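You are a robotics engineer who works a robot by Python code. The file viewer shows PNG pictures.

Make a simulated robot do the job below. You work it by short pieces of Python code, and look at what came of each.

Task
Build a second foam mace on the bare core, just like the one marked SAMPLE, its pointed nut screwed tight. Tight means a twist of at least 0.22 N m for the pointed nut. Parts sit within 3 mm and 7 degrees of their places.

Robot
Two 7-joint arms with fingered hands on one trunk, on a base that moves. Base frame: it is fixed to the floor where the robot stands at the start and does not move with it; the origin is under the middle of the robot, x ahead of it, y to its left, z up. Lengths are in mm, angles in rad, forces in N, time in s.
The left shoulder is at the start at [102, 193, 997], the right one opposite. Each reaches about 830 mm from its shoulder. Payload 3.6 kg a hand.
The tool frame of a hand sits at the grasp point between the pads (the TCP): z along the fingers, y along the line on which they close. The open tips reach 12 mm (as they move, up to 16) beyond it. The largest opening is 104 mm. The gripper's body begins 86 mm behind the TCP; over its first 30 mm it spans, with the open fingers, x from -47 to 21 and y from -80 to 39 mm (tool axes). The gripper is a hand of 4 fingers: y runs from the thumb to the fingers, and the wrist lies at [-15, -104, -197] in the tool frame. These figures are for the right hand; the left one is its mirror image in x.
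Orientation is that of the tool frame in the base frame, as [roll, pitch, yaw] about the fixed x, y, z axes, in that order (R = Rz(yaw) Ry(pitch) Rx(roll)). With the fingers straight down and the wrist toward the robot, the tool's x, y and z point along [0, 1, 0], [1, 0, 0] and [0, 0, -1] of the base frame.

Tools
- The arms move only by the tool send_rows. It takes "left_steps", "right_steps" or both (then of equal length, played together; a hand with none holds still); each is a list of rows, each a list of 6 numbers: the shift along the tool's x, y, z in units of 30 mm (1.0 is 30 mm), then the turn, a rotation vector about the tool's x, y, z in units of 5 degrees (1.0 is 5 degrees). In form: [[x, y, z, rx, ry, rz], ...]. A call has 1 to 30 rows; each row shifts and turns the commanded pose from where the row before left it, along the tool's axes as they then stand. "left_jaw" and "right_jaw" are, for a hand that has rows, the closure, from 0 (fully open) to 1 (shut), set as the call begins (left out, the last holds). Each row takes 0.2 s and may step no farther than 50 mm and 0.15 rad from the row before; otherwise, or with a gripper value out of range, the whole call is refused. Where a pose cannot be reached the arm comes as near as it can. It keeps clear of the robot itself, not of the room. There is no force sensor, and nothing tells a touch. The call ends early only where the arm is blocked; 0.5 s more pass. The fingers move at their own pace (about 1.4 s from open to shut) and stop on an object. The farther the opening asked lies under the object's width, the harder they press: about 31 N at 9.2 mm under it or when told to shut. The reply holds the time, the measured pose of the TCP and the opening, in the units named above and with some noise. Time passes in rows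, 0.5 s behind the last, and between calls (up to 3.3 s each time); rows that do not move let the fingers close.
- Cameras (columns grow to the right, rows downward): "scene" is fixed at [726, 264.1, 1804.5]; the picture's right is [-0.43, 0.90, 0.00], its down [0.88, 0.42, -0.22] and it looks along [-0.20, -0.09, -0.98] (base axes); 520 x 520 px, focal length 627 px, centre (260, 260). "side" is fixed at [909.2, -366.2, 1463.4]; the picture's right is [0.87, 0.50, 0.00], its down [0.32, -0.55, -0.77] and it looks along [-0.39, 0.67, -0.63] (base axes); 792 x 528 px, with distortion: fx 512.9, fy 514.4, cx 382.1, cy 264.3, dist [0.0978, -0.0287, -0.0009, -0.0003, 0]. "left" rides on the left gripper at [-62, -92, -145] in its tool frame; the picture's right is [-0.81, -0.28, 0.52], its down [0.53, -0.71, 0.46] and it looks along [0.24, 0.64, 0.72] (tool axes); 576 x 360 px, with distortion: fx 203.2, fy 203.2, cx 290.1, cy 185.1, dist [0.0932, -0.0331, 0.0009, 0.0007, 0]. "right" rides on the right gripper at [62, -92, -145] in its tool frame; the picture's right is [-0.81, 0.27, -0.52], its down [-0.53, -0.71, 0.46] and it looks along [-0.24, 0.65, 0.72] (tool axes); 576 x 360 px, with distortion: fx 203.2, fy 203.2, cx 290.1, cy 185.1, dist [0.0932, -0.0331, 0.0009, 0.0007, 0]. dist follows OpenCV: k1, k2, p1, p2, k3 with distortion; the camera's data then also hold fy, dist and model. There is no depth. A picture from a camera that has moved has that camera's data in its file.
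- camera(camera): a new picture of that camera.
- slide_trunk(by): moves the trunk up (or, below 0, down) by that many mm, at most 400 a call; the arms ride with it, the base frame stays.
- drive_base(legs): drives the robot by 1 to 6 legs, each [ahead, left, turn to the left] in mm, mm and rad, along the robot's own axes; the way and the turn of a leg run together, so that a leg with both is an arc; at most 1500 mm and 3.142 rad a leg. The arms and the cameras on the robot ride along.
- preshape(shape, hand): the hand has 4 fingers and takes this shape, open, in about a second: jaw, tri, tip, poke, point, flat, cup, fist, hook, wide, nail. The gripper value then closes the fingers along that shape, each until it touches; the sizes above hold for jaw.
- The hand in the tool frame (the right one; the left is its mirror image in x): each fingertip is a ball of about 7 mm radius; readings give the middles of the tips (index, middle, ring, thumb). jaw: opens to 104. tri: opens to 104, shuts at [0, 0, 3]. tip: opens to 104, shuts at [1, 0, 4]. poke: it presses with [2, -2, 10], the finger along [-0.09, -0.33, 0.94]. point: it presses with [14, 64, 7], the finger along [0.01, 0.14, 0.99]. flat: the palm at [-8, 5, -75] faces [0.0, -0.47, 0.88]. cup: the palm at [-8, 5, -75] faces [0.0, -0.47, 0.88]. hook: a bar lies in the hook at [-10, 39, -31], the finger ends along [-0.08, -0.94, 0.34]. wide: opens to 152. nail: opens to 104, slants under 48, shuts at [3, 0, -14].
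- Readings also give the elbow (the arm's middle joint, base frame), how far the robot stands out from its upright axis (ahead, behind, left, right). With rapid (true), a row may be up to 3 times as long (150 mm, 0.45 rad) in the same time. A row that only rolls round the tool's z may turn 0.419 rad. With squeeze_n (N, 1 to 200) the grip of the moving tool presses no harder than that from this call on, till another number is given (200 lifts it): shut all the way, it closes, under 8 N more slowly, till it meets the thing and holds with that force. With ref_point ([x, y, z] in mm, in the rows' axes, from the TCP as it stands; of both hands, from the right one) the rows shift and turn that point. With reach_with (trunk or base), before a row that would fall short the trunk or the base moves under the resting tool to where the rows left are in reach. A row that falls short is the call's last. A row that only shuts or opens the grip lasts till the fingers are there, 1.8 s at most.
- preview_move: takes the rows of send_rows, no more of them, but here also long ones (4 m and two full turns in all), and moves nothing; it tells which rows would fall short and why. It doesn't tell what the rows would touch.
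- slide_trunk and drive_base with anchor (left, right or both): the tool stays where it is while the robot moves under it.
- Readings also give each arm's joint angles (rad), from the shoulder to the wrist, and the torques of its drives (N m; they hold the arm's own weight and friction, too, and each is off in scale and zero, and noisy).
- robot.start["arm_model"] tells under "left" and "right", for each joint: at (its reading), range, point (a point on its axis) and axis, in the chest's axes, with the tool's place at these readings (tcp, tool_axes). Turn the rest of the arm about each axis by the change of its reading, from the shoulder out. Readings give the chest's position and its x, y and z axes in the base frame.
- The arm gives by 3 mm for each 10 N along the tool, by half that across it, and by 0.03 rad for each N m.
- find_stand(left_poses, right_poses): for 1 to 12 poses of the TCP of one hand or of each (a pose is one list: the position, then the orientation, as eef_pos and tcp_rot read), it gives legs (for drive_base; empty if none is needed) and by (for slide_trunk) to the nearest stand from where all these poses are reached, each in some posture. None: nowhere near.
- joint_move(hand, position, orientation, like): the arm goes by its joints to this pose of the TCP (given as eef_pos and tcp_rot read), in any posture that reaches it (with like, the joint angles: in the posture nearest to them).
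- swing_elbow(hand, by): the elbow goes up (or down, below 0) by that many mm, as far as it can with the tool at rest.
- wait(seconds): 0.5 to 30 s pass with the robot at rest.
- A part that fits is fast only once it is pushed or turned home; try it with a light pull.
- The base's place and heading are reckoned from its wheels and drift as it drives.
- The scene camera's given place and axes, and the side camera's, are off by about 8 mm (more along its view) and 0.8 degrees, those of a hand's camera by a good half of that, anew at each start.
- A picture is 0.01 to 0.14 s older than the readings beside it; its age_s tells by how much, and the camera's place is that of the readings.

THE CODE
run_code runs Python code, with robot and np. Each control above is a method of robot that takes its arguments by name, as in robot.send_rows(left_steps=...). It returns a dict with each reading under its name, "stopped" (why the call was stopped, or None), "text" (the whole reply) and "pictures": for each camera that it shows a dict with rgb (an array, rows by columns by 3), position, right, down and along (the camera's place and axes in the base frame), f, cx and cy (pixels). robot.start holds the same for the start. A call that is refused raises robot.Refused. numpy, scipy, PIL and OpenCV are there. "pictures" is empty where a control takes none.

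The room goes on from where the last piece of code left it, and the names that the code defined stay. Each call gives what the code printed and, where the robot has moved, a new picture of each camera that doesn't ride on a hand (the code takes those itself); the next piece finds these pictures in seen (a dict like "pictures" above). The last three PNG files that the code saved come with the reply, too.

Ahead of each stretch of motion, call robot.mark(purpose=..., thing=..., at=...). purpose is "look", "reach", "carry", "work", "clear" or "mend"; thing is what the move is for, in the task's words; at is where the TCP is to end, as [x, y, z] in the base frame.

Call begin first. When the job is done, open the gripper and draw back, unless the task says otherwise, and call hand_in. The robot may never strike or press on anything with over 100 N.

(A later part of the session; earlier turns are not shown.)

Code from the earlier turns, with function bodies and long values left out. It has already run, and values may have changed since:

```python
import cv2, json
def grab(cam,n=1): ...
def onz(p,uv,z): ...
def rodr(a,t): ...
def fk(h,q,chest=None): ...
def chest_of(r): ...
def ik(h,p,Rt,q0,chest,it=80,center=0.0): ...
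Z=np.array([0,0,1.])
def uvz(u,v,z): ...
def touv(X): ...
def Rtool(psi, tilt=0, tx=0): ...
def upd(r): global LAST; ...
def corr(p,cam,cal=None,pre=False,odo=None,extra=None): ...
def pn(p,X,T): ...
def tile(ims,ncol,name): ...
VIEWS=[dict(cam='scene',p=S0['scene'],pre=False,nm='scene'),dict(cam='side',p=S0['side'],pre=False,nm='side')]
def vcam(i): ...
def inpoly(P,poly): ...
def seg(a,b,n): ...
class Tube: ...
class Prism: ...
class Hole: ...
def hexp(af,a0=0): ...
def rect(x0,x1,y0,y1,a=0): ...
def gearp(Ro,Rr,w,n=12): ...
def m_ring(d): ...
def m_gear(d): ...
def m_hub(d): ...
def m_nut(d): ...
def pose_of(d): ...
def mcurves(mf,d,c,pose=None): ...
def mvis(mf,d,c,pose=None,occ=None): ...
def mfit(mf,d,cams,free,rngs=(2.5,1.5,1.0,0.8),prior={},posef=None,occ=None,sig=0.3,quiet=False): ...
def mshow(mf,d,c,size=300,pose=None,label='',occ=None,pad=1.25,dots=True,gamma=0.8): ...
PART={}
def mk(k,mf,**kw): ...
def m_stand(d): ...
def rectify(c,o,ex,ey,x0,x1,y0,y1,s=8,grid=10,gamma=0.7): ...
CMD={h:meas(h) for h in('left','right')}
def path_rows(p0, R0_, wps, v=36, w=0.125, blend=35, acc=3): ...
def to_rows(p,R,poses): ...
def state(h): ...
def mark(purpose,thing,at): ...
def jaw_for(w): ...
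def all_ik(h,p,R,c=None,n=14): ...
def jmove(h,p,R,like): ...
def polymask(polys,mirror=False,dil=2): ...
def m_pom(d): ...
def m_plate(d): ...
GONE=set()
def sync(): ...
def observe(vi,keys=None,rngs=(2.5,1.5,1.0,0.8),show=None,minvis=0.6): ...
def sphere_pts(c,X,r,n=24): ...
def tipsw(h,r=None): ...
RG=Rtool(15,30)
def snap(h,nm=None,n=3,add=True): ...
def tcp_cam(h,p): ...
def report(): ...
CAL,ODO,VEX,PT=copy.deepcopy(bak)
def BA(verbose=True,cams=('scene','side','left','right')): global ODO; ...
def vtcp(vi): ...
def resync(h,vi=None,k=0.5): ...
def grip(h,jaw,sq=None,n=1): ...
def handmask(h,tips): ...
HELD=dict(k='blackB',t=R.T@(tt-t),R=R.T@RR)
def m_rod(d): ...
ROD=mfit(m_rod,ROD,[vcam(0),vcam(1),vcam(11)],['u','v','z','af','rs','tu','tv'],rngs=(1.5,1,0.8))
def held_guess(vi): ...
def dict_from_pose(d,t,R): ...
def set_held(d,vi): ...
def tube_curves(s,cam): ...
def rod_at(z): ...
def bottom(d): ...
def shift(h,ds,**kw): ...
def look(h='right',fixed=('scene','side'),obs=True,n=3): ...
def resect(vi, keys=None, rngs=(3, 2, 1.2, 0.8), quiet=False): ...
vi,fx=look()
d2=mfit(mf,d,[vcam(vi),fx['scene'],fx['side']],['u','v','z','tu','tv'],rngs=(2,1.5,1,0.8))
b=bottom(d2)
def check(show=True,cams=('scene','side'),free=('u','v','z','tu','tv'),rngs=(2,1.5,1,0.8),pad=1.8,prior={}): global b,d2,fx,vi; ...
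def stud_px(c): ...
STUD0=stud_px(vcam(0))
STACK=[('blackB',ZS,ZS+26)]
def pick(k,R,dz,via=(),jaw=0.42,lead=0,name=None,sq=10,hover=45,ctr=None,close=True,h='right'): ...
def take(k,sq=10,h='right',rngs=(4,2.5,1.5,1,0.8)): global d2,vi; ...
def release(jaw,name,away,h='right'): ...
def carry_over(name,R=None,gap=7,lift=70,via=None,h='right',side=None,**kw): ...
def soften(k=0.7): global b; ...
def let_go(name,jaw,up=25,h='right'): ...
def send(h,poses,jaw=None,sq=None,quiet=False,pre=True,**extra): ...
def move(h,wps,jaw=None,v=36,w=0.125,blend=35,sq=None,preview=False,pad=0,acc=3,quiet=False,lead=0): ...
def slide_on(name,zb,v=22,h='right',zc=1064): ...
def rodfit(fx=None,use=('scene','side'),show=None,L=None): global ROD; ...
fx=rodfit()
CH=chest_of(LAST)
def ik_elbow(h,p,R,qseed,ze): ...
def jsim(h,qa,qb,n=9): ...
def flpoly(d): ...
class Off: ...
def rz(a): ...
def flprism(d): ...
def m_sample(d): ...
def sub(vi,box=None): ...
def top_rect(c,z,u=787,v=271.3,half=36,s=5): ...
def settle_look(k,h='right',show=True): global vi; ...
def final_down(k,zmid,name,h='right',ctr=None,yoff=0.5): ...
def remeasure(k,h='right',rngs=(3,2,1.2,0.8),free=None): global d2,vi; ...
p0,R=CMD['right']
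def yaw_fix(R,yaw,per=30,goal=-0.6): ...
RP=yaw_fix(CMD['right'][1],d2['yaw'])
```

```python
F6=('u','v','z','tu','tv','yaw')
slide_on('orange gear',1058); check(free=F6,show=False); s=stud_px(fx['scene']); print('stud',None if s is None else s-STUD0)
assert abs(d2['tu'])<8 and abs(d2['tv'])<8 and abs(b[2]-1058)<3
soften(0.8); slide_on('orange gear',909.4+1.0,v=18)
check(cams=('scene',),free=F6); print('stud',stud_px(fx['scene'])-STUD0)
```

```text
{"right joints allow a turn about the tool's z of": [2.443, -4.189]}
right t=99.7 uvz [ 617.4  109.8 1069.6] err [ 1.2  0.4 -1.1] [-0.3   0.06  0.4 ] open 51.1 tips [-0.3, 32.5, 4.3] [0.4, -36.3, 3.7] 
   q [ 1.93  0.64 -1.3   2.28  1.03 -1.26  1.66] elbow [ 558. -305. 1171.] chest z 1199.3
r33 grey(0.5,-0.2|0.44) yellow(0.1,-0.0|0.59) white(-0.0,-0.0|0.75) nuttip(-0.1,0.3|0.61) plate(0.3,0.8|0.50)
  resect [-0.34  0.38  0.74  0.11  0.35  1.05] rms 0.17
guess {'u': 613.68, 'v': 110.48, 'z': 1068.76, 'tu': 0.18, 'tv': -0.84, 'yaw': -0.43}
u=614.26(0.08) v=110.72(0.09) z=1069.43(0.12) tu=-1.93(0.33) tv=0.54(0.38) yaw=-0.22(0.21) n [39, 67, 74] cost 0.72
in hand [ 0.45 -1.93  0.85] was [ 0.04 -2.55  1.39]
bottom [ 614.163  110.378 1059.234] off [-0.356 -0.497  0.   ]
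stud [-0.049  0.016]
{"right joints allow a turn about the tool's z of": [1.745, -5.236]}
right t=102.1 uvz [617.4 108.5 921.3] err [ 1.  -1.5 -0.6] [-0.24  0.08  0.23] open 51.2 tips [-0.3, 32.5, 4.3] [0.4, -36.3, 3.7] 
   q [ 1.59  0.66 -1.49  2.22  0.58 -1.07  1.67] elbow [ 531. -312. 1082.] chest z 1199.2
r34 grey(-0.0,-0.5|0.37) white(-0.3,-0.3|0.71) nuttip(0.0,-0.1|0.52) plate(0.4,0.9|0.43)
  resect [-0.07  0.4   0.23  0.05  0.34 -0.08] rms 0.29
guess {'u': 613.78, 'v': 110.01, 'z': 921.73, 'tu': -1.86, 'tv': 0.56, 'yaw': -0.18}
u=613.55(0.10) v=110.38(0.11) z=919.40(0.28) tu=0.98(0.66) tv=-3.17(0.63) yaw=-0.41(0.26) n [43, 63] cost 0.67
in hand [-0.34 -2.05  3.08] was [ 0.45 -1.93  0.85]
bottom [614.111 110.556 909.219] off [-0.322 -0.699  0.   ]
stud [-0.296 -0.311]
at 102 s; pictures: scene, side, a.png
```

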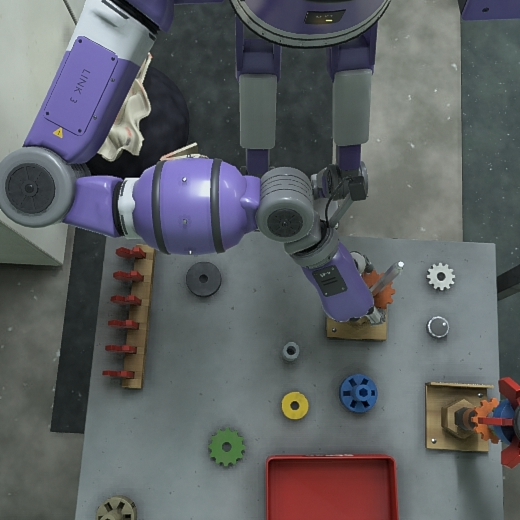

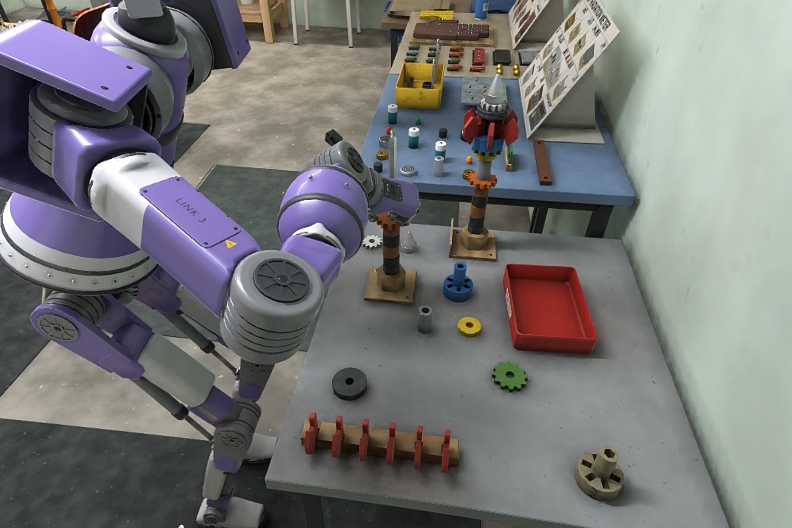

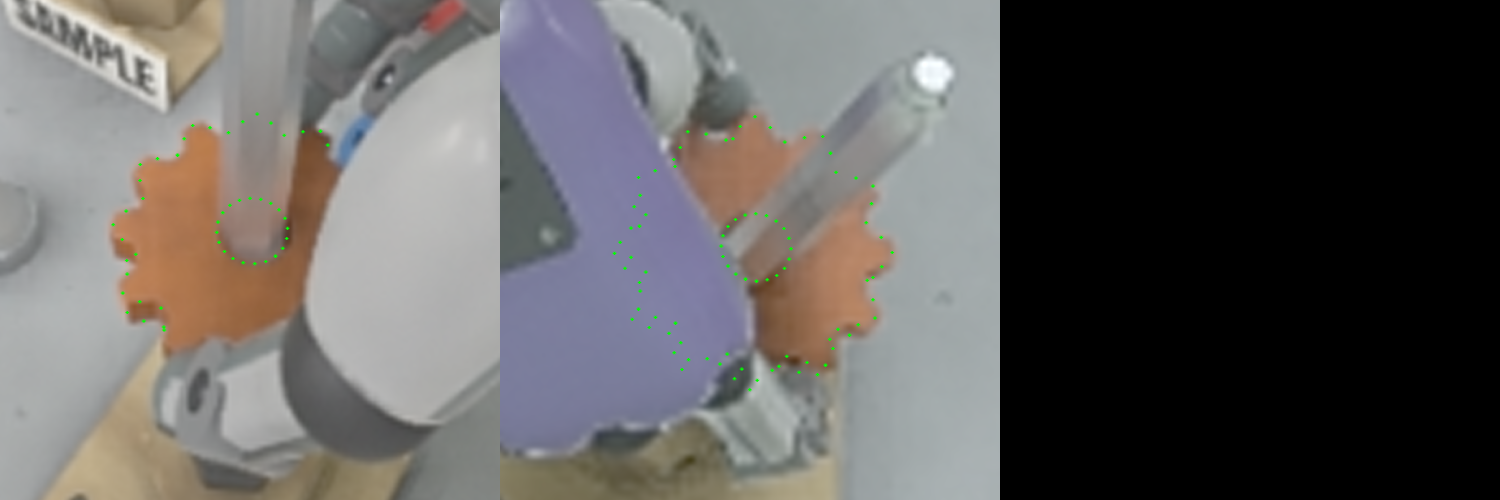

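```python
STACK.append(('orange',909.4,919.6))
def let_go(name,jaw,up=25,h='right',out=48):
    p0,R=CMD[h]; xh=np.cross(Z,R[:,1])*(1 if h=='right' else -1)
    mark('clear',name,p0-xh*out+Z*up); grip(h,jaw)
    p=snap(h,n=1); j=len(VIEWS)-1; VEX[j]=VEX.get(vi,np.zeros(6)).copy(); resync(h,j); p0,R=CMD[h]
    return [(p0-xh*out+Z*up,R)]
via=let_go('orange gear',0.3,up=8,out=55)
pick('grey',RG,23,via=via,jaw=0.3,name='grey tube',hover=75)
fx=rodfit()
```

```text
right t=103.6 uvz [617.5 108.4 921. ] err [ 1.1 -1.5 -0.9] [-0.21 -0.07  0.26] open 72.5 tips [-0.4, 43.2, 4.3] [-0.2, -44.7, 2.8] 
   q [ 1.59  0.66 -1.49  2.22  0.58 -1.07  1.67] elbow [ 531. -312. 1082.] chest z 1199.1
{"right joints allow a turn about the tool's z of": [3.142, -2.094]}
right t=106.1 uvz [695.8   0.4 768.9] err [ 2.5  2.2 -0.2] [0.07 0.05 0.11] open 72.6 tips [-0.4, 43.2, 4.3] [-0.2, -44.7, 2.8] 
   q [ 1.41  0.82 -1.6   1.73  0.61 -0.43  1.34] elbow [ 485. -356. 1053.] chest z 1199.4
right t=108.8 uvz [695.8   0.4 769.2] err [2.5 2.1 0.1] [-0.01  0.13  0.11] open 21.9 tips [0.2, 15.4, 4.5] [0.1, -20.9, 3.3] 
   q [ 1.41  0.82 -1.6   1.73  0.61 -0.43  1.34] elbow [ 485. -356. 1053.] chest z 1199.3
r36 hub(0.6,0.2|0.67) nuttip(1.5,-0.2|0.14) plate(1.6,0.5|0.43)
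  resect [-0.77 -0.32 -0.21 -0.88 -0.48  2.07] rms 0.11
tips mid [692.4   1.8 766.3] part was [691.3   0.1 789.1]
u=692.88(0.09) v=-0.28(0.10) n [48] cost 0.86
in hand [  9.79  -2.84 -16.93] was [0. 0. 0.]
stud [-0.15  -0.012]
rod {'u': np.float64(614.5), 'v': np.float64(110.69), 'z': np.float64(1093.87), 'tu': np.float64(0.16), 'tv': np.float64(0.03)}
at 109 s; pictures: scene, side, b.png
```

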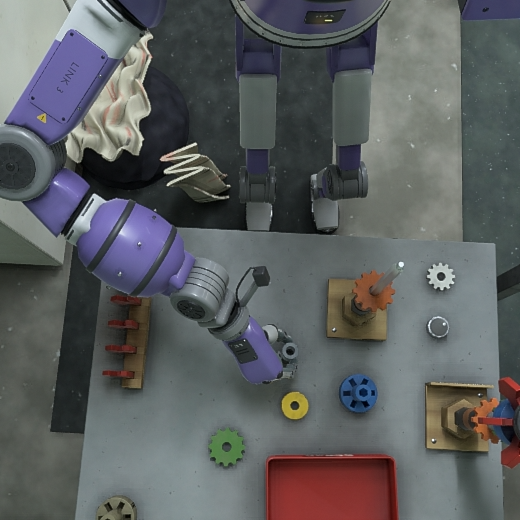

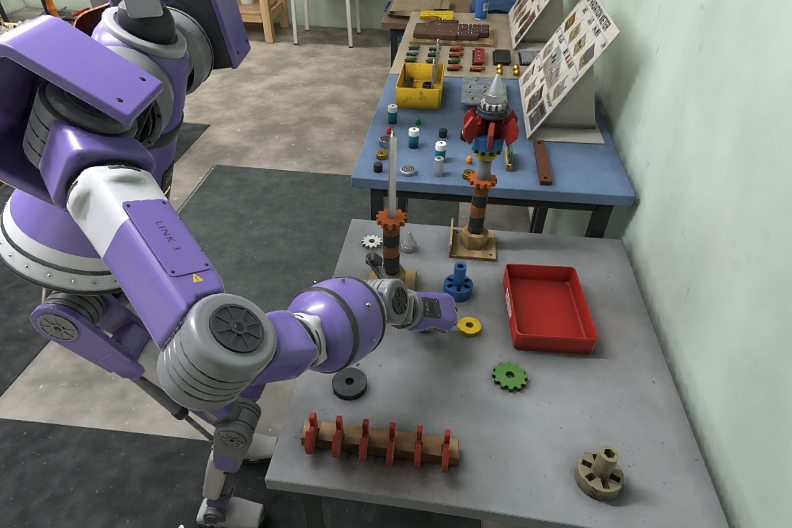

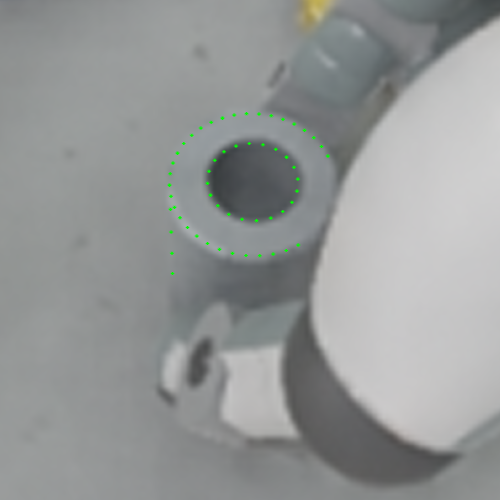

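```python
PART['grey'][1].update(Ro=13.2,ri=7.35)
def purple(c):
    im=c['rgb']; m=(im[...,2]-im[...,1]>14)&(im[...,0]-im[...,1]>2)&(im[...,2]>im[...,0]+8)
    m=cv2.morphologyEx(m.astype(np.uint8),cv2.MORPH_OPEN,np.ones((3,3),np.uint8)); m=cv2.morphologyEx(m,cv2.MORPH_CLOSE,np.ones((9,9),np.uint8))
    return cv2.dilate(m,np.ones((5,5),np.uint8))>0
def look(h='right',fixed=('scene','side'),obs=True,n=3):
    p=snap(h,n=n); vi=len(VIEWS)-1; fx={c:corr(grab(c,n),c) for c in fixed}
    for c in fx.values(): c['mask']=purple(c)
    return vi,fx
carry_over('grey tube',RG,lift=60,rngs=(4,3,2,1.5,1,0.8))
```

```text
{"right joints allow a turn about the tool's z of": [2.443, -4.014]}
right t=112.5 uvz [ 616.2  110.6 1130.9] err [-0.9 -0.9  0.6] [-0.01  0.13  0.11] open 22.5 tips [0.2, 15.4, 4.5] [0.1, -20.9, 3.3] 
   q [ 2.22  0.65 -1.38  2.23  1.26 -1.18  1.69] elbow [ 551. -308. 1243.] chest z 1197.7
r37 yellow(-0.2,-0.3|0.58) white(-0.1,-0.3|0.71) nuttip(-0.0,0.1|0.59) plate(0.1,0.2|0.47)
  resect [-0.04 -0.03  0.18  0.08  0.15  0.06] rms 0.18
guess {'u': 612.06, 'v': 110.0, 'z': 1149.56, 'tu': -0.05, 'tv': -0.14, 'yaw': 0.05}
u=612.01(0.06) v=108.16(0.07) z=1150.96(0.09) tu=1.08(0.37) tv=-0.08(0.24) n [53, 49, 80] cost 0.60
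in hand [  8.97  -3.37 -19.02] was [  9.79  -2.84 -16.93]
bottom [ 612.078  109.087 1101.965] off [-2.428 -1.576  0.   ]
at 113 s; pictures: scene, side, a.png
```

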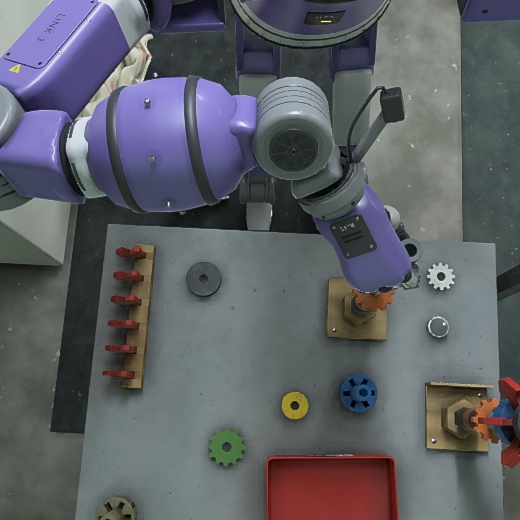

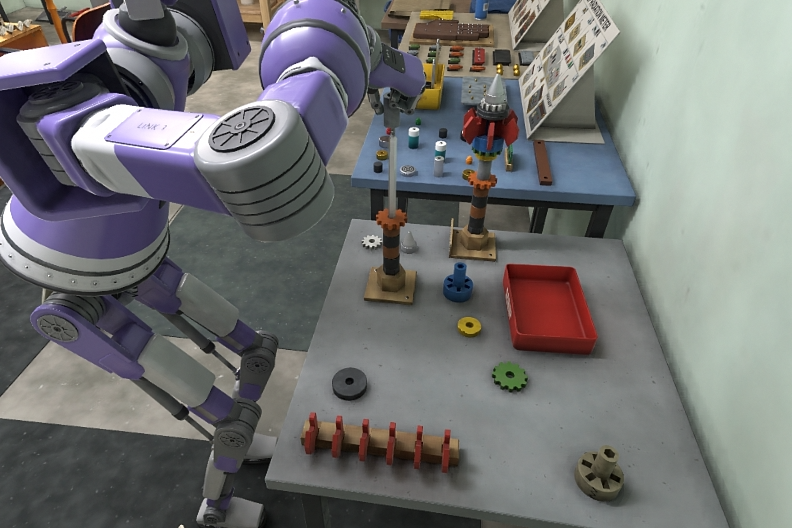

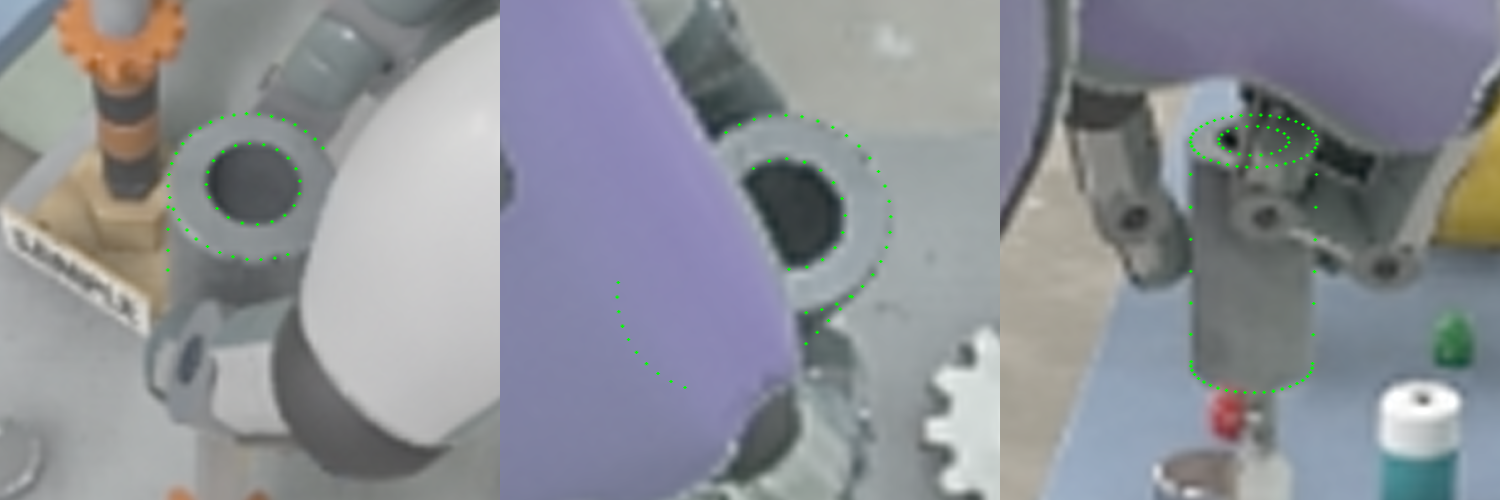

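```python
soften(0.85); slide_on('grey tube',1040); check(show=False,rngs=(3,2,1.5,1,0.8)); s=stud_px(fx['scene']); print('stud',None if s is None else s-STUD0)
assert abs(d2['tu'])<5 and abs(d2['tv'])<5 and abs(b[2]-1040)<4
soften(0.8); slide_on('grey tube',919.6+0.8,v=20)
check(cams=('scene',)); print('stud',stud_px(fx['scene'])-STUD0)
```

```text
{"right joints allow a turn about the tool's z of": [1.745, -0.698]}
right t=114.4 uvz [ 618.9  111.5 1067.6] err [-0.3 -1.9 -0.7] [0.11 0.11 0.26] open 22.6 tips [0.2, 15.4, 4.5] [0.1, -20.9, 3.3] 
   q [ 2.1   0.66 -1.48  2.28  1.06 -1.12  1.74] elbow [ 556. -313. 1206.] chest z 1196.4
r38 yellow(-0.5,-0.6|0.65) white(-0.4,-0.4|0.73) nuttip(-0.4,-0.2|0.59) plate(-0.1,0.1|0.50)
  resect [ 0.35  0.4   0.26 -0.36  0.56 -0.15] rms 0.18
guess {'u': 614.64, 'v': 108.84, 'z': 1088.1, 'tu': 1.12, 'tv': 0.03, 'yaw': 0.15}
u=613.96(0.06) v=108.80(0.07) z=1088.53(0.10) tu=0.09(0.35) tv=-0.09(0.22) n [53, 53, 63] cost 0.47
in hand [  9.31  -4.03 -19.32] was [  8.97  -3.37 -19.02]
bottom [ 614.038  108.88  1039.531] off [-0.439 -1.961  0.   ]
stud [-0.912 -0.257]
{"right joints allow a turn about the tool's z of": [1.745, -6.283]}
right t=116.2 uvz [619.7 113.8 949.8] err [ 0.2 -1.4  0.6] [0.11 0.11 0.26] open 21.4 tips [0.4, 14.6, 3.5] [0.1, -20.9, 3.3] 
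   q [ 1.82  0.66 -1.64  2.24  0.65 -1.02  1.8 ] elbow [ 553. -312. 1135.] chest z 1199.2
r39 white(0.5,-0.1|0.76) nuttip(0.4,0.1|0.53) plate(1.1,0.7|0.49)
  resect [-0.62 -0.02  0.19  0.04 -0.66 -0.21] rms 0.28
guess {'u': 615.1, 'v': 110.9, 'z': 970.46, 'tu': 0.07, 'tv': -0.05, 'yaw': 0.19}
u=616.07(0.09) v=110.97(0.08) z=969.39(0.20) tu=-1.39(0.40) tv=1.27(0.40) n [37, 64] cost 0.52
in hand [  8.61  -3.07 -18.49] was [  9.31  -4.03 -19.32]
bottom [614.986 109.782 920.415] off [ 0.564 -1.397  0.   ]
stud [-0.831  1.114]
at 116 s; pictures: scene, side, a.png
```

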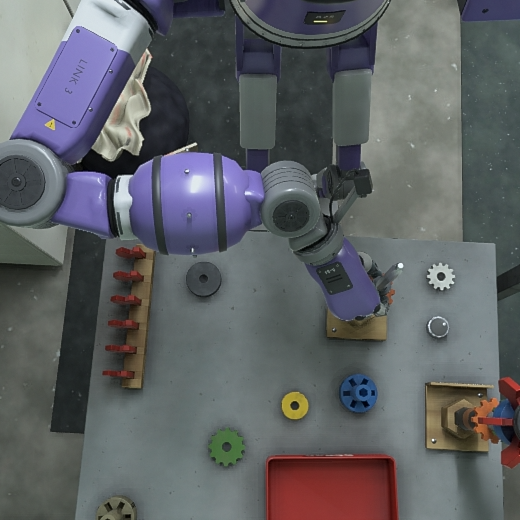

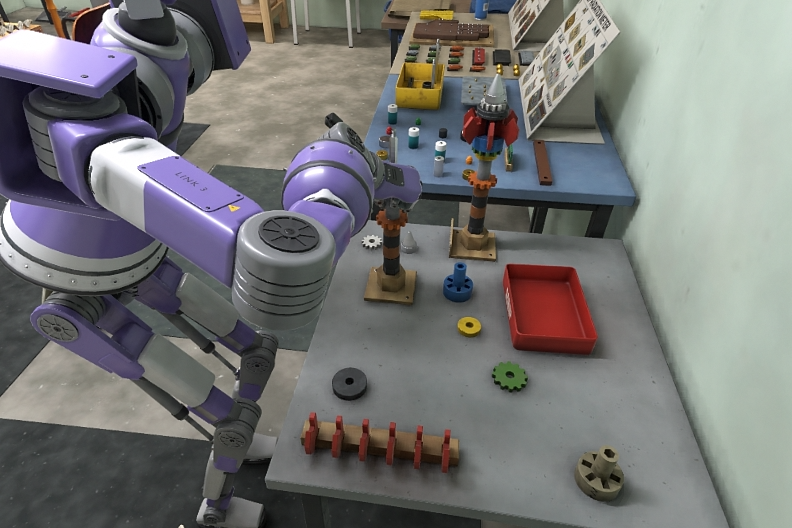

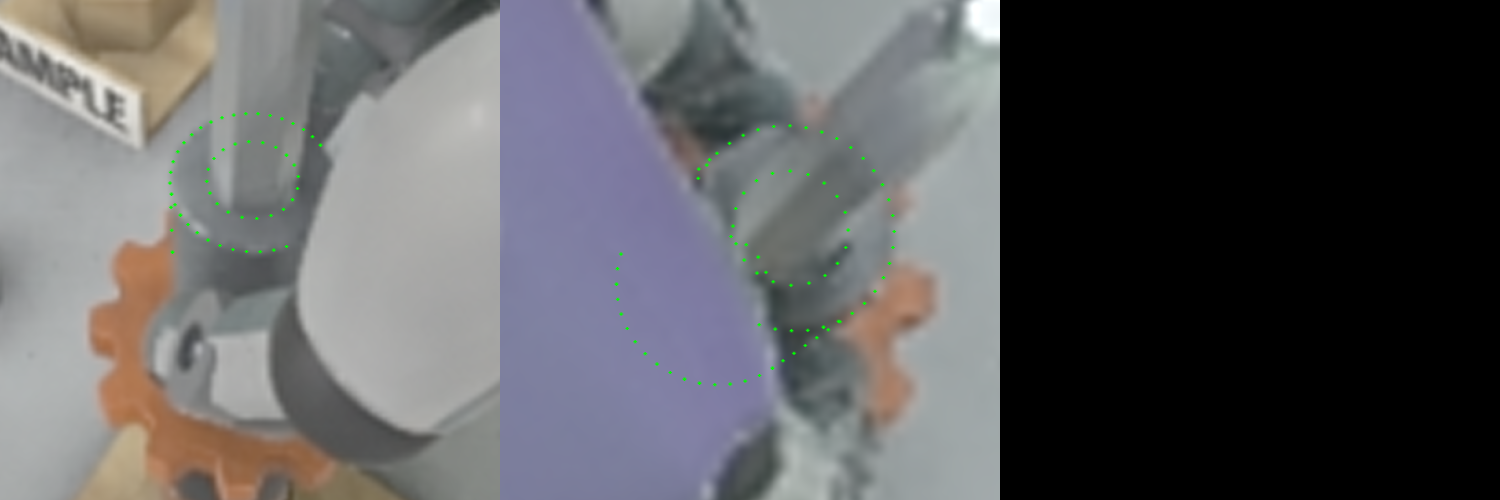

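```python
STACK.append(('grey',919.6,968.6))
via=let_go('grey tube',0.42,up=8,out=55)
pick('yellow',RG,-3,via=via,jaw=0.42,name='yellow disc',hover=70,close=False)
dd=settle_look('yellow')
```

```text
right t=117.8 uvz [619.6 113.8 949.9] err [ 0.1 -1.5  0.7] [0.11 0.11 0.26] open 60.5 tips [0.4, 37.1, 3.2] [-0.1, -38.2, 3.8] 
   q [ 1.82  0.66 -1.64  2.24  0.65 -1.02  1.8 ] elbow [ 553. -312. 1135.] chest z 1199.2
{"right joints allow a turn about the tool's z of": [1.92, 0.0]}
right t=120.6 uvz [780.6   8.8 757.6] err [ 1.7  1.1 -0.6] [ 0.1  -0.06 -0.18] open 60.6 tips [0.4, 37.1, 3.2] [-0.1, -38.2, 3.8] 
   q [ 1.67  0.6  -1.91  1.33  1.08 -0.18  1.11] elbow [ 544. -295. 1086.] chest z 1200.2
r41 yellow(2.0,1.3|0.65) hub(2.3,2.1|0.51) plate(1.6,0.6|0.43)
  resect [-0.7  -1.2  -1.15  0.97 -0.75 -0.92] rms 0.41
tips [814.3  18.4 756.4] [741.7  -1.2 755.4] mid [778.    8.6 755.9] part [776.8   9.6 752.2]
u=777.27(0.07) v=8.77(0.07) n [64] cost 0.55
at 121 s; pictures: scene, side, b.png
```

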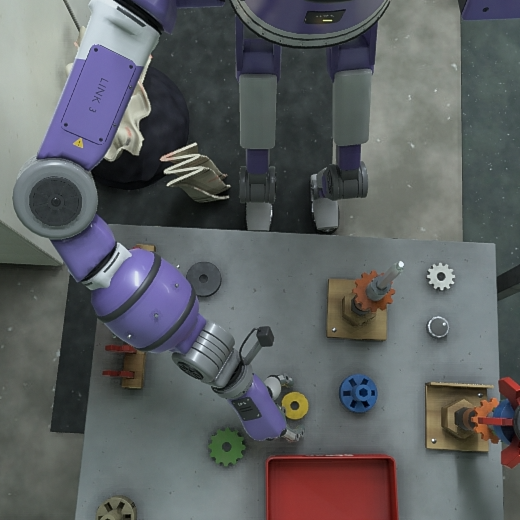

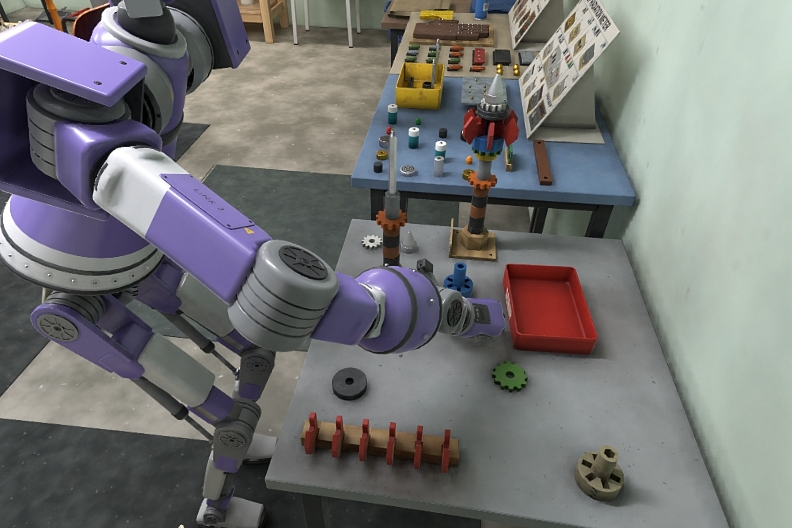

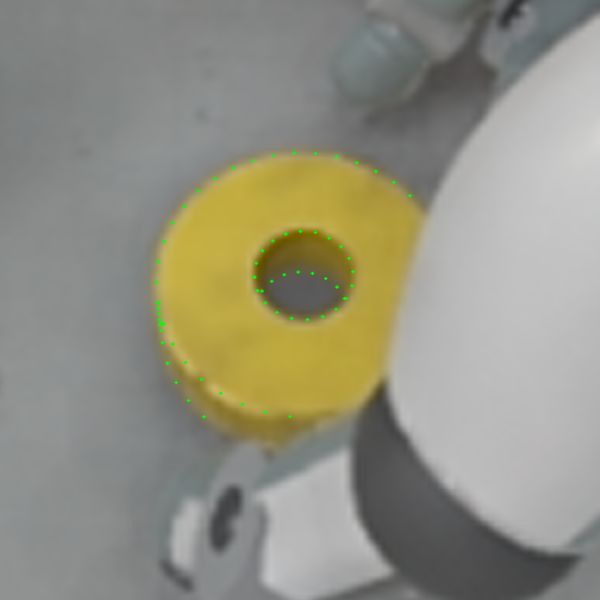

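```python
GONE.add('plate')
final_down('yellow',750.4,'yellow disc',ctr=pose_of(dd)[0])
take('yellow')
```

```text
{"right joints allow a turn about the tool's z of": [1.92, 0.0]}
right t=121.5 uvz [780.6   7.2 751.4] err [ 1.8  0.  -2. ] [ 0.08 -0.06 -0.23] open 60.6 tips [0.4, 37.1, 3.2] [-0.1, -38.2, 3.8] 
   q [ 1.66  0.59 -1.92  1.31  1.08 -0.17  1.1 ] elbow [ 541. -292. 1086.] chest z 1200.3
right t=123.0 uvz [780.2   7.2 751.5] err [ 1.5 -0.1 -1.9] [ 0.07 -0.01 -0.15] open 36.8 tips [-0.5, 23.7, 4.3] [0.5, -28.9, 2.7] 
   q [ 1.66  0.59 -1.91  1.31  1.08 -0.17  1.1 ] elbow [ 541. -296. 1084.] chest z 1200.2
r42 hub(0.4,1.1|0.52)
  resect [-0.12 -0.68 -0.2   0.25 -0.09  0.14] rms 0.01
tips mid [775.7   9.1 749.6] part was [776.8   9.6 752.2]
u=775.15(0.08) v=9.64(0.08) n [58] cost 0.64
in hand [ 1.85 -2.97  1.54] was [0. 0. 0.]
at 123 s; pictures: scene, side, b.png
```

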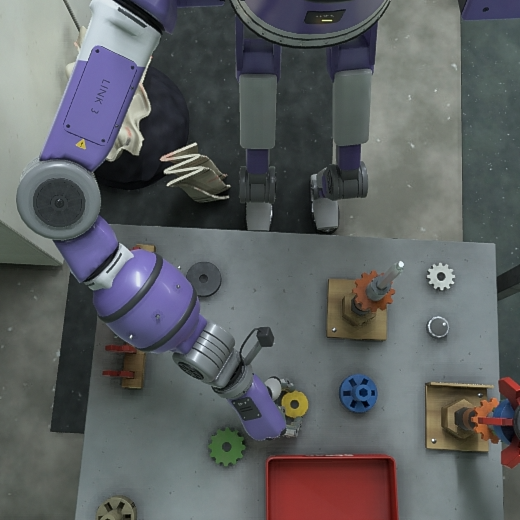

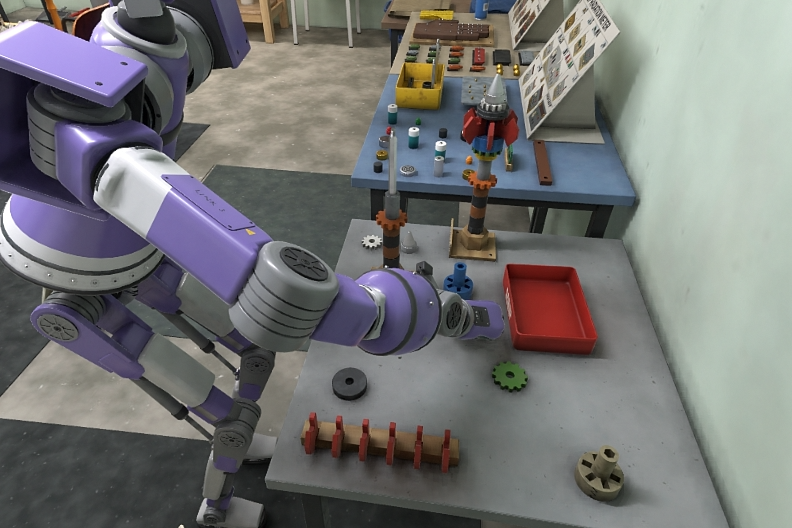

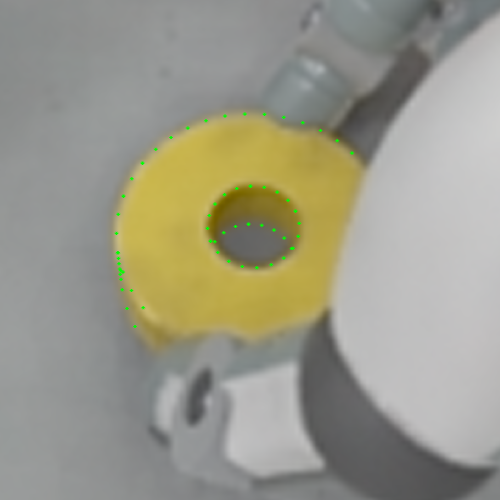

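```python
def hand_spheres(h,x,R,P):
    s=1 if h=='right' else -1
    L=[([0,0,0],33),([-10*s,10,-45],42),([-12*s,-20,-95],55),([62*s,-92,-145],28),([-15*s,-71,-153],45)]
    o=[(x+R@np.array(c,float),r) for c,r in L]+[(P[5],62)]+[(P[3]+(P[5]-P[3])*f,r) for f,r in((0,68),(0.3,55),(0.6,75),(0.75,65))]
    return o
def clearance(h,q):
    x,R,P,A=fk(h,q,CH); out=[1e9,1e9,1e9]
    for c,r in hand_spheres(h,x,R,P):
        u,v,z=touv(c)
        out[0]=min(out[0],np.hypot(max(np.hypot(u-614.5,v-111)-CORE_R,0),max(z-1094,0))-r)
        out[1]=min(out[1],np.hypot(max(np.hypot(u-787,v-271.5)-60,0),max(z-1133,0))-r)
        out[2]=min(out[2],z-r-740)
    return np.array(out)
CORE_R=30
def jcheck(h,qa,qb):
    cl=np.array([clearance(h,qa+(qb-qa)*s) for s in np.linspace(0,1,21)]); X=np.array([fk(h,qa+(qb-qa)*s,CH)[0] for s in np.linspace(0,1,21)])
    d=X[-1]-X[0]; d/=np.linalg.norm(d); dev=np.linalg.norm(np.cross(X-X[0],d),axis=1).max()
    print('min clearance core/sample/table',cl.min(0).round(0),'bulge %.0f'%dev); return cl.min(0)
CH=chest_of(LAST); q0=np.array(LAST['right_joint angles']); p0=CMD['right'][0]
qa,e,a=ik('right',p0+Z*65,RG,q0,CH)
bt=HELD['t']-HELD['R'][:,2]*12.2; goal=pose_of(ROD)[0]+Z*7-RG@bt; wp=goal+uvz(40,-105,12)
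qb,e=ik_elbow('right',wp,RG,[1.6,0.7,-0.8,2.1,1.2,-1.4,1.2],1060); print(qa.round(2),qb.round(2),e); jcheck('right',qa,qb); jsim('right',qa,qb,6)
```

```text
[ 1.77  0.69 -1.87  1.5   1.1  -0.31  1.12] [ 1.43  0.55 -0.42  2.2   1.15 -1.75  1.09] 4.547473508864641e-13
min clearance core/sample/table [21. 93. 45.] bulge 90
0.00 tcp [779.   8. 818.] up [ 0.5  -0.   -0.87] cam [695. -34. 974.] wrist [ 707. -127.  981.] elbow [ 539. -320. 1116.]
0.20 tcp [756.  66. 882.] up [ 0.54 -0.05 -0.84] cam [ 682.   17. 1041.] wrist [ 696.  -76. 1044.] elbow [ 540. -312. 1106.]
0.40 tcp [730.  94. 955.] up [ 0.56 -0.06 -0.82] cam [ 662.   39. 1115.] wrist [ 679.  -53. 1116.] elbow [ 540. -306. 1095.]
0.60 tcp [ 705.   90. 1026.] up [ 0.56 -0.06 -0.83] cam [ 636.   34. 1185.] wrist [ 655.  -57. 1186.] elbow [ 538. -301. 1084.]
0.80 tcp [ 681.   58. 1085.] up [ 0.54 -0.03 -0.84] cam [ 607.    6. 1243.] wrist [ 624.  -86. 1246.] elbow [ 534. -299. 1073.]
1.00 tcp [ 658.    4. 1125.] up [ 0.5  -0.   -0.87] cam [ 574.  -38. 1282.] wrist [ 586. -131. 1289.] elbow [ 528. -298. 1060.]
at 123 s; pictures: none, as the robot has not moved
```

```python
def carry_j(name,R,off=(60,-120,12),lift=65,ze=1060,seed=[1.6,0.7,-0.8,2.1,1.2,-1.4,1.2],gap=7,h='right',**kw):
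    global CH
    CH=chest_of(LAST); q0=np.array(LAST[h+'_joint angles']); p0,Rc=CMD[h]; mf,d=PART[HELD['k']]
    qa,e,a=ik(h,p0+Z*lift,Rc,q0,CH)
    bt=HELD['t']-HELD['R'][:,2]*d['h']; goal=pose_of(ROD)[0]+Z*gap-R@bt; wp=goal+uvz(*off)
    qb,e=ik_elbow(h,wp,R,seed,ze); cl=jcheck(h,qa,qb); assert e<2 and cl.min()>20
    mark('carry',name,goal)
    move(h,[(p0+Z*lift,Rc)]); jmove(h,wp,R,qb); move(h,[(goal,R)]); check(**kw)
carry_j('yellow disc',RG,rngs=(3,2,1.5,1,0.8))
```

```text
min clearance core/sample/table [42. 99. 45.] bulge 88
{"right joints allow a turn about the tool's z of": [2.094, 0.0]}
right t=124.2 uvz [778.6   6.4 819.1] err [-0.  -1.7  1.5] [ 0.1  -0.07 -0.12] open 37.6 tips [-0.5, 23.7, 4.3] [0.1, -28.6, 3.2] 
   q [ 1.78  0.69 -1.89  1.5   1.07 -0.3   1.16] elbow [ 540. -320. 1115.] chest z 1199.8
right t=126.5 uvz [ 677.7  -11.5 1124.8] err [-0.3 -0.7 -0.7] [ 0.02  0.24 -0.06] open 34.6 tips [-0.5, 23.7, 4.3] [-0.2, -28.8, 2.8] 
   q [ 1.73  0.9  -0.85  2.13  1.36 -1.33  1.14] elbow [ 504. -377. 1146.] chest z 1199.4
{"right joints allow a turn about the tool's z of": [1.745, -4.014]}
right t=128.1 uvz [ 618.6  109.7 1113. ] err [ 0.6  0.6 -0.5] [ 0.    0.08 -0.03] open 36.0 tips [-0.5, 23.7, 4.3] [-0.3, -28.9, 3.4] 
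   q [ 1.8   0.54 -1.    2.24  1.1  -1.49  1.55] elbow [ 565. -282. 1143.] chest z 1199.5
r43 white(-0.1,-0.7|0.73) nuttip(-0.2,-0.4|0.55)
  resect [ 0.39  0.45 -0.5  -0.83  0.15 -0.49] rms 0.08
guess {'u': 613.84, 'v': 110.8, 'z': 1113.22, 'tu': 0.03, 'tv': 0.36, 'yaw': 0.08}
u=613.41(0.07) v=110.35(0.08) z=1114.38(0.09) tu=-0.77(0.33) tv=-0.86(0.39) n [55, 55, 87] cost 0.64
in hand [ 2.15 -3.51  0.38] was [ 1.85 -2.97  1.54]
bottom [ 613.588  110.19  1102.181] off [-0.918 -0.473  0.   ]
at 128 s; pictures: scene, side, a.png
```

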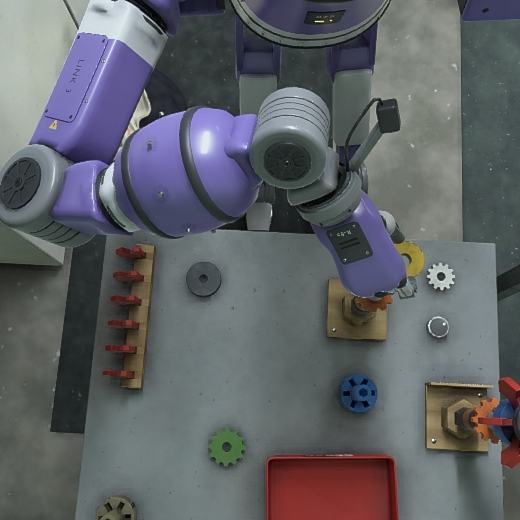

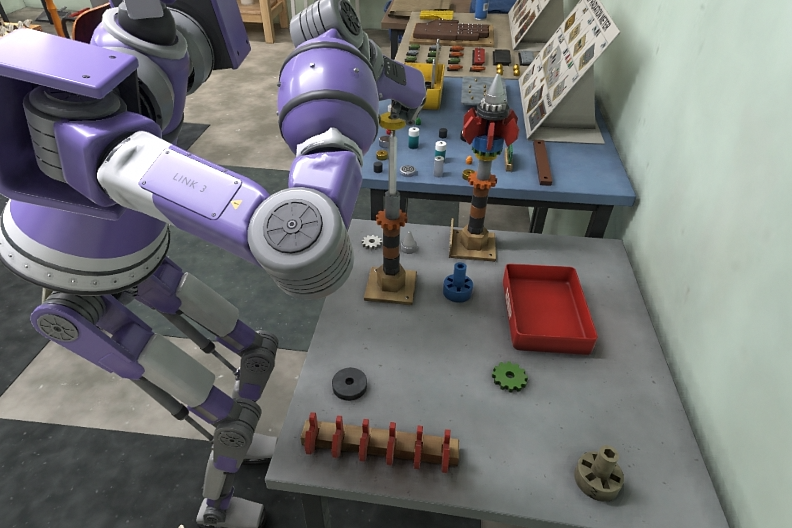

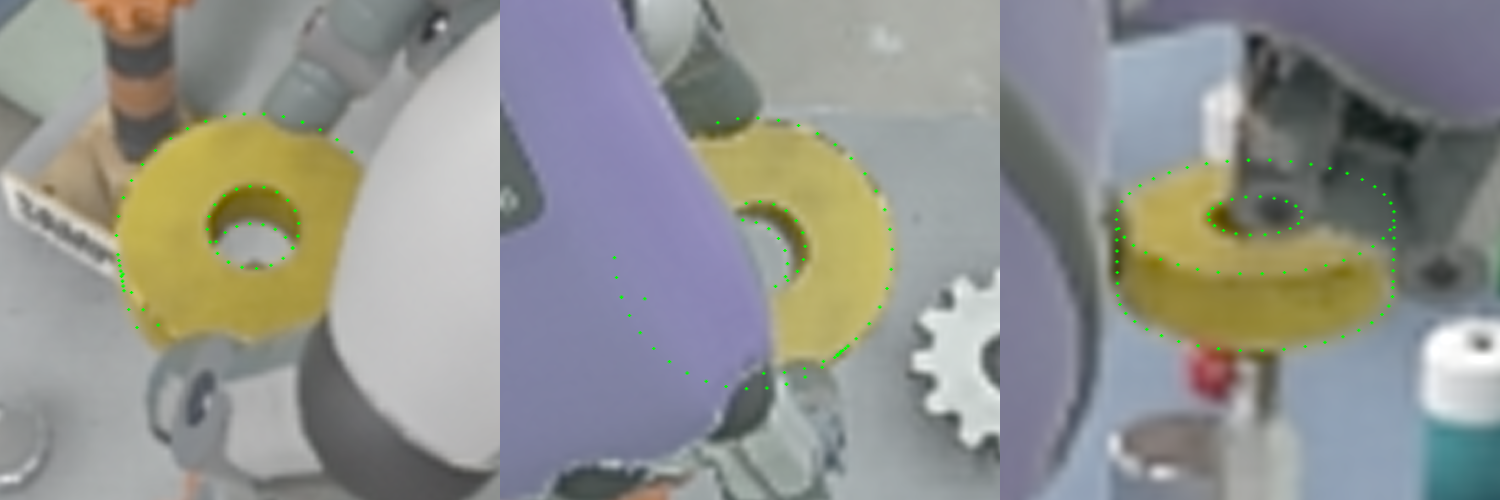

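```python
soften(0.8); slide_on('yellow disc',968.6+1.0,v=18)
check(cams=('scene',)); print('stud',stud_px(fx['scene'])-STUD0)
print('tray',touv(onz(vcam(0),[(267,458),(396,457)],778)))
```

```text
{"right joints allow a turn about the tool's z of": [1.745, -0.873]}
right t=130.8 uvz [617.8 110.5 982.1] err [-0.9  0.6  1.2] [ 0.01 -0.18  0.05] open 35.0 tips [-0.5, 23.7, 4.3] [-0.3, -28.9, 3.4] 
   q [ 1.5   0.62 -1.19  2.28  0.72 -1.28  1.52] elbow [ 528. -302. 1064.] chest z 1200.1
r44 white(0.2,-0.3|0.75) nuttip(0.3,-0.0|0.49)
  resect [-0.25  0.07 -0.29 -0.1  -0.37 -0.37] rms 0.06
guess {'u': 612.91, 'v': 110.13, 'z': 983.86, 'tu': -0.68, 'tv': -1.32, 'yaw': 0.05}
u=613.12(0.09) v=110.49(0.10) z=982.00(0.22) tu=0.98(0.76) tv=-1.00(0.73) n [50, 57] cost 0.53
in hand [ 1.47 -3.23  2.14] was [ 2.15 -3.51  0.38]
bottom [613.335 110.699 969.804] off [-1.11 -0.34  0.  ]
stud [-0.341 -0.219]
tray [[858.616 -32.685 778.   ]
 [850.153 167.921 778.   ]]
at 131 s; pictures: scene, side, a.png
```

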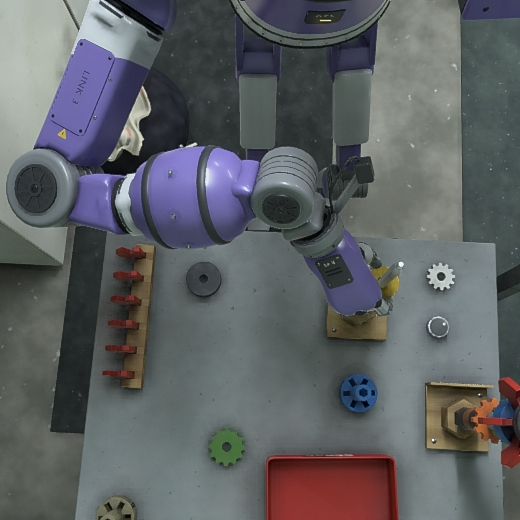

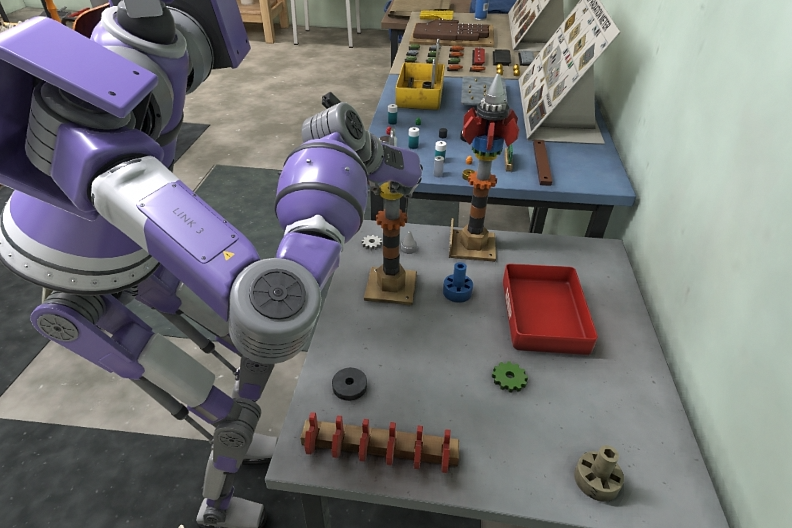

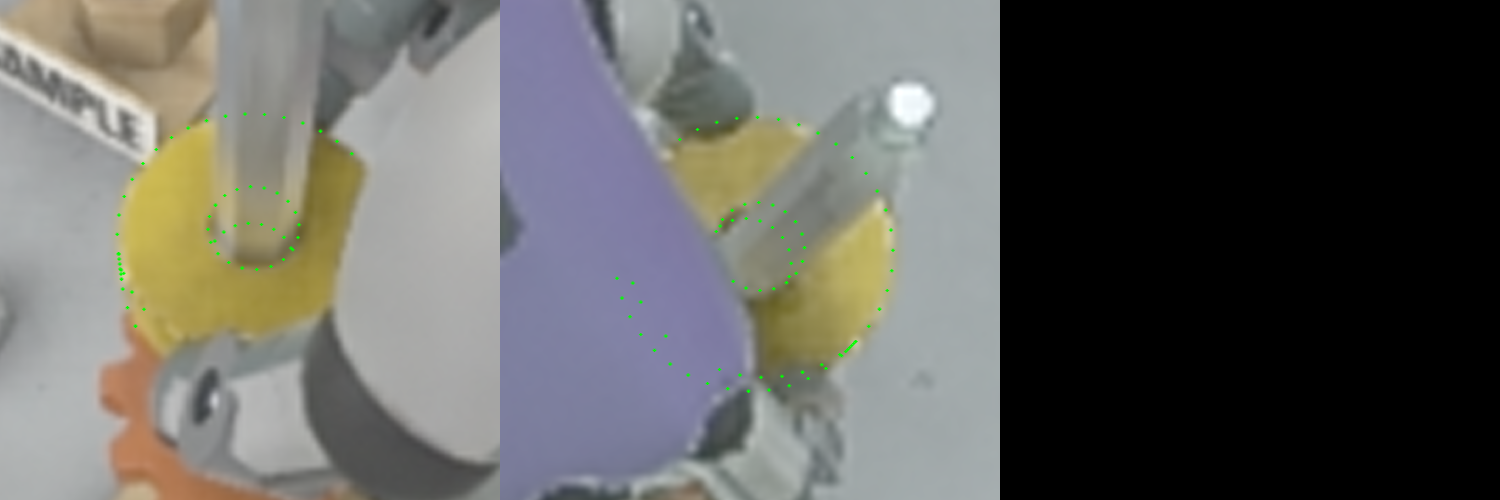

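```python
STACK.append(('yellow',968.6,980.8))
dg=mfit(m_gear,PART['green'][1],[corr(grab('scene',4),'scene')],['u','v','yaw'],rngs=(1.5,1,0.8))
RO=Rtool(dg['yaw']+15,30)
via=let_go('yellow disc',0.28,up=5,out=55)
pick('green',RO,-5,via=via,jaw=0.28,name='green gear',hover=70,close=False)
dd=settle_look('green')
```

```text
u=845.38(0.09) v=-98.60(0.10) yaw=0.22(0.24) n [88] cost 0.52
right t=132.2 uvz [619.5 108.7 981.5] err [ 0.7 -1.1  0.6] [ 0.01 -0.18  0.05] open 77.9 tips [-0.1, 43.9, 4.4] [0.0, -45.9, 3.1] 
   q [ 1.5   0.62 -1.19  2.28  0.72 -1.28  1.52] elbow [ 528. -302. 1064.] chest z 1200.0
{"right joints allow a turn about the tool's z of": [0.0, -0.349]}
right t=135.7 uvz [849.1 -99.8 759.3] err [1.8 0.5 1.2] [ 0.18  0.08 -0.1 ] open 78.2 tips [-0.1, 43.9, 4.4] [0.0, -45.9, 3.1] 
   q [ 1.31  0.55 -1.01  0.85  1.7  -0.67 -0.2 ] elbow [ 511. -290. 1017.] chest z 1199.5
r46 green(0.5,-0.7|0.61) hub(1.3,-0.4|0.47)
  resect [-0.4   0.42 -0.43 -0.22 -0.28  0.27] rms 0.05
tips [889.4 -86.7 755.4] [ 802.9 -110.6  756.5] mid [846.2 -98.6 755.9] part [845.3 -98.5 750.2]
u=845.36(0.09) v=-98.48(0.09) n [51] cost 0.68
at 136 s; pictures: scene, side, b.png
```

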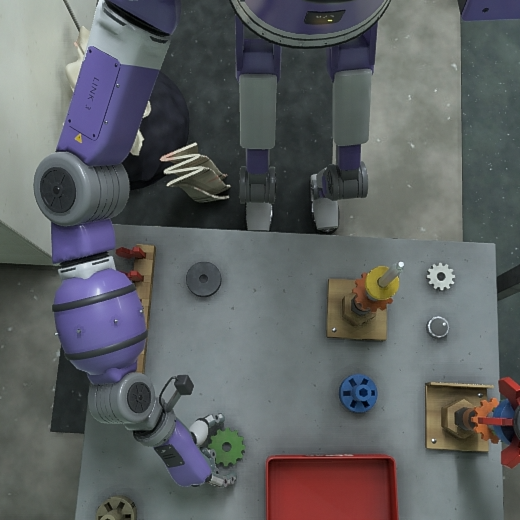

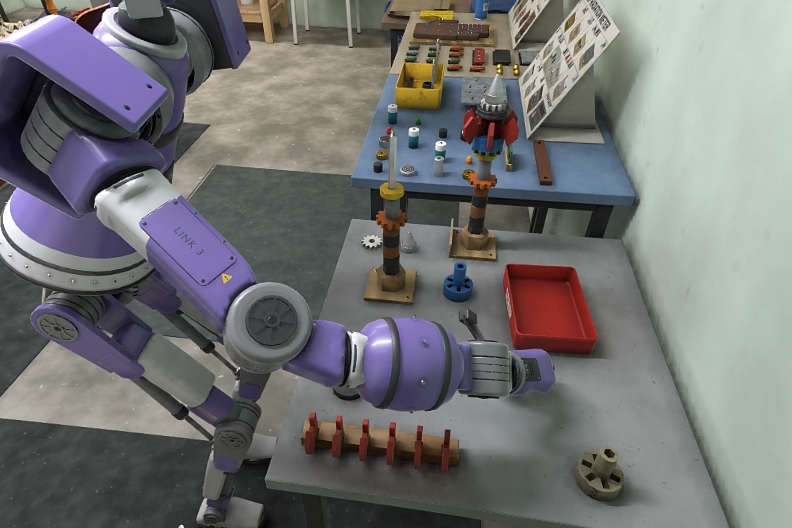

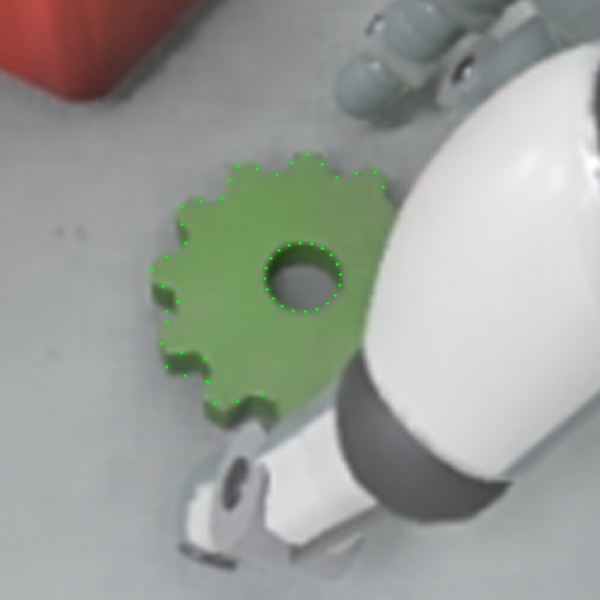

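```python
final_down('green',749.3,'green gear',ctr=pose_of(dd)[0])
take('green')
t,R=vtcp(vi); T=VIEWS[vi]['p']['tips']@R.T+t; print(touv(T[0]),touv(T[3]))
```

```text
{"right joints allow a turn about the tool's z of": [0.0, -0.175]}
right t=136.5 uvz [848.3 -99.8 752.2] err [ 1.   0.  -0.4] [-0.08  0.09 -0.08] open 78.2 tips [-0.1, 43.9, 4.4] [0.0, -45.9, 3.1] 
   q [ 1.31  0.54 -1.    0.83  1.71 -0.66 -0.23] elbow [ 508. -285. 1018.] chest z 1199.5
right t=138.4 uvz [848.3 -99.6 752.3] err [ 1.1  0.2 -0.3] [-0.08  0.09 -0.08] open 51.6 tips [0.9, 30.9, 4.0] [0.0, -36.4, 2.7] 
   q [ 1.31  0.54 -1.01  0.83  1.71 -0.66 -0.23] elbow [ 508. -285. 1018.] chest z 1199.5
code14:69: RuntimeWarning: invalid value encountered in cast
  H,W=m.shape; vis&=~m[np.clip(a[:,1].round().astype(int),0,H-1),np.clip(a[:,0].round().astype(int),0,W-1)]
r47 
tips mid [844.7 -99.8 749.9] part was [845.3 -98.5 750.2]
u=844.41(0.09) v=-100.24(0.08) yaw=-0.63(0.22) n [48] cost 0.54
in hand [ 0.26 -3.13  2.9 ] was [0. 0. 0.]
[876.981 -90.311 749.54 ] [ 812.372 -109.203  750.261]
at 138 s; pictures: scene, side, b.png
```

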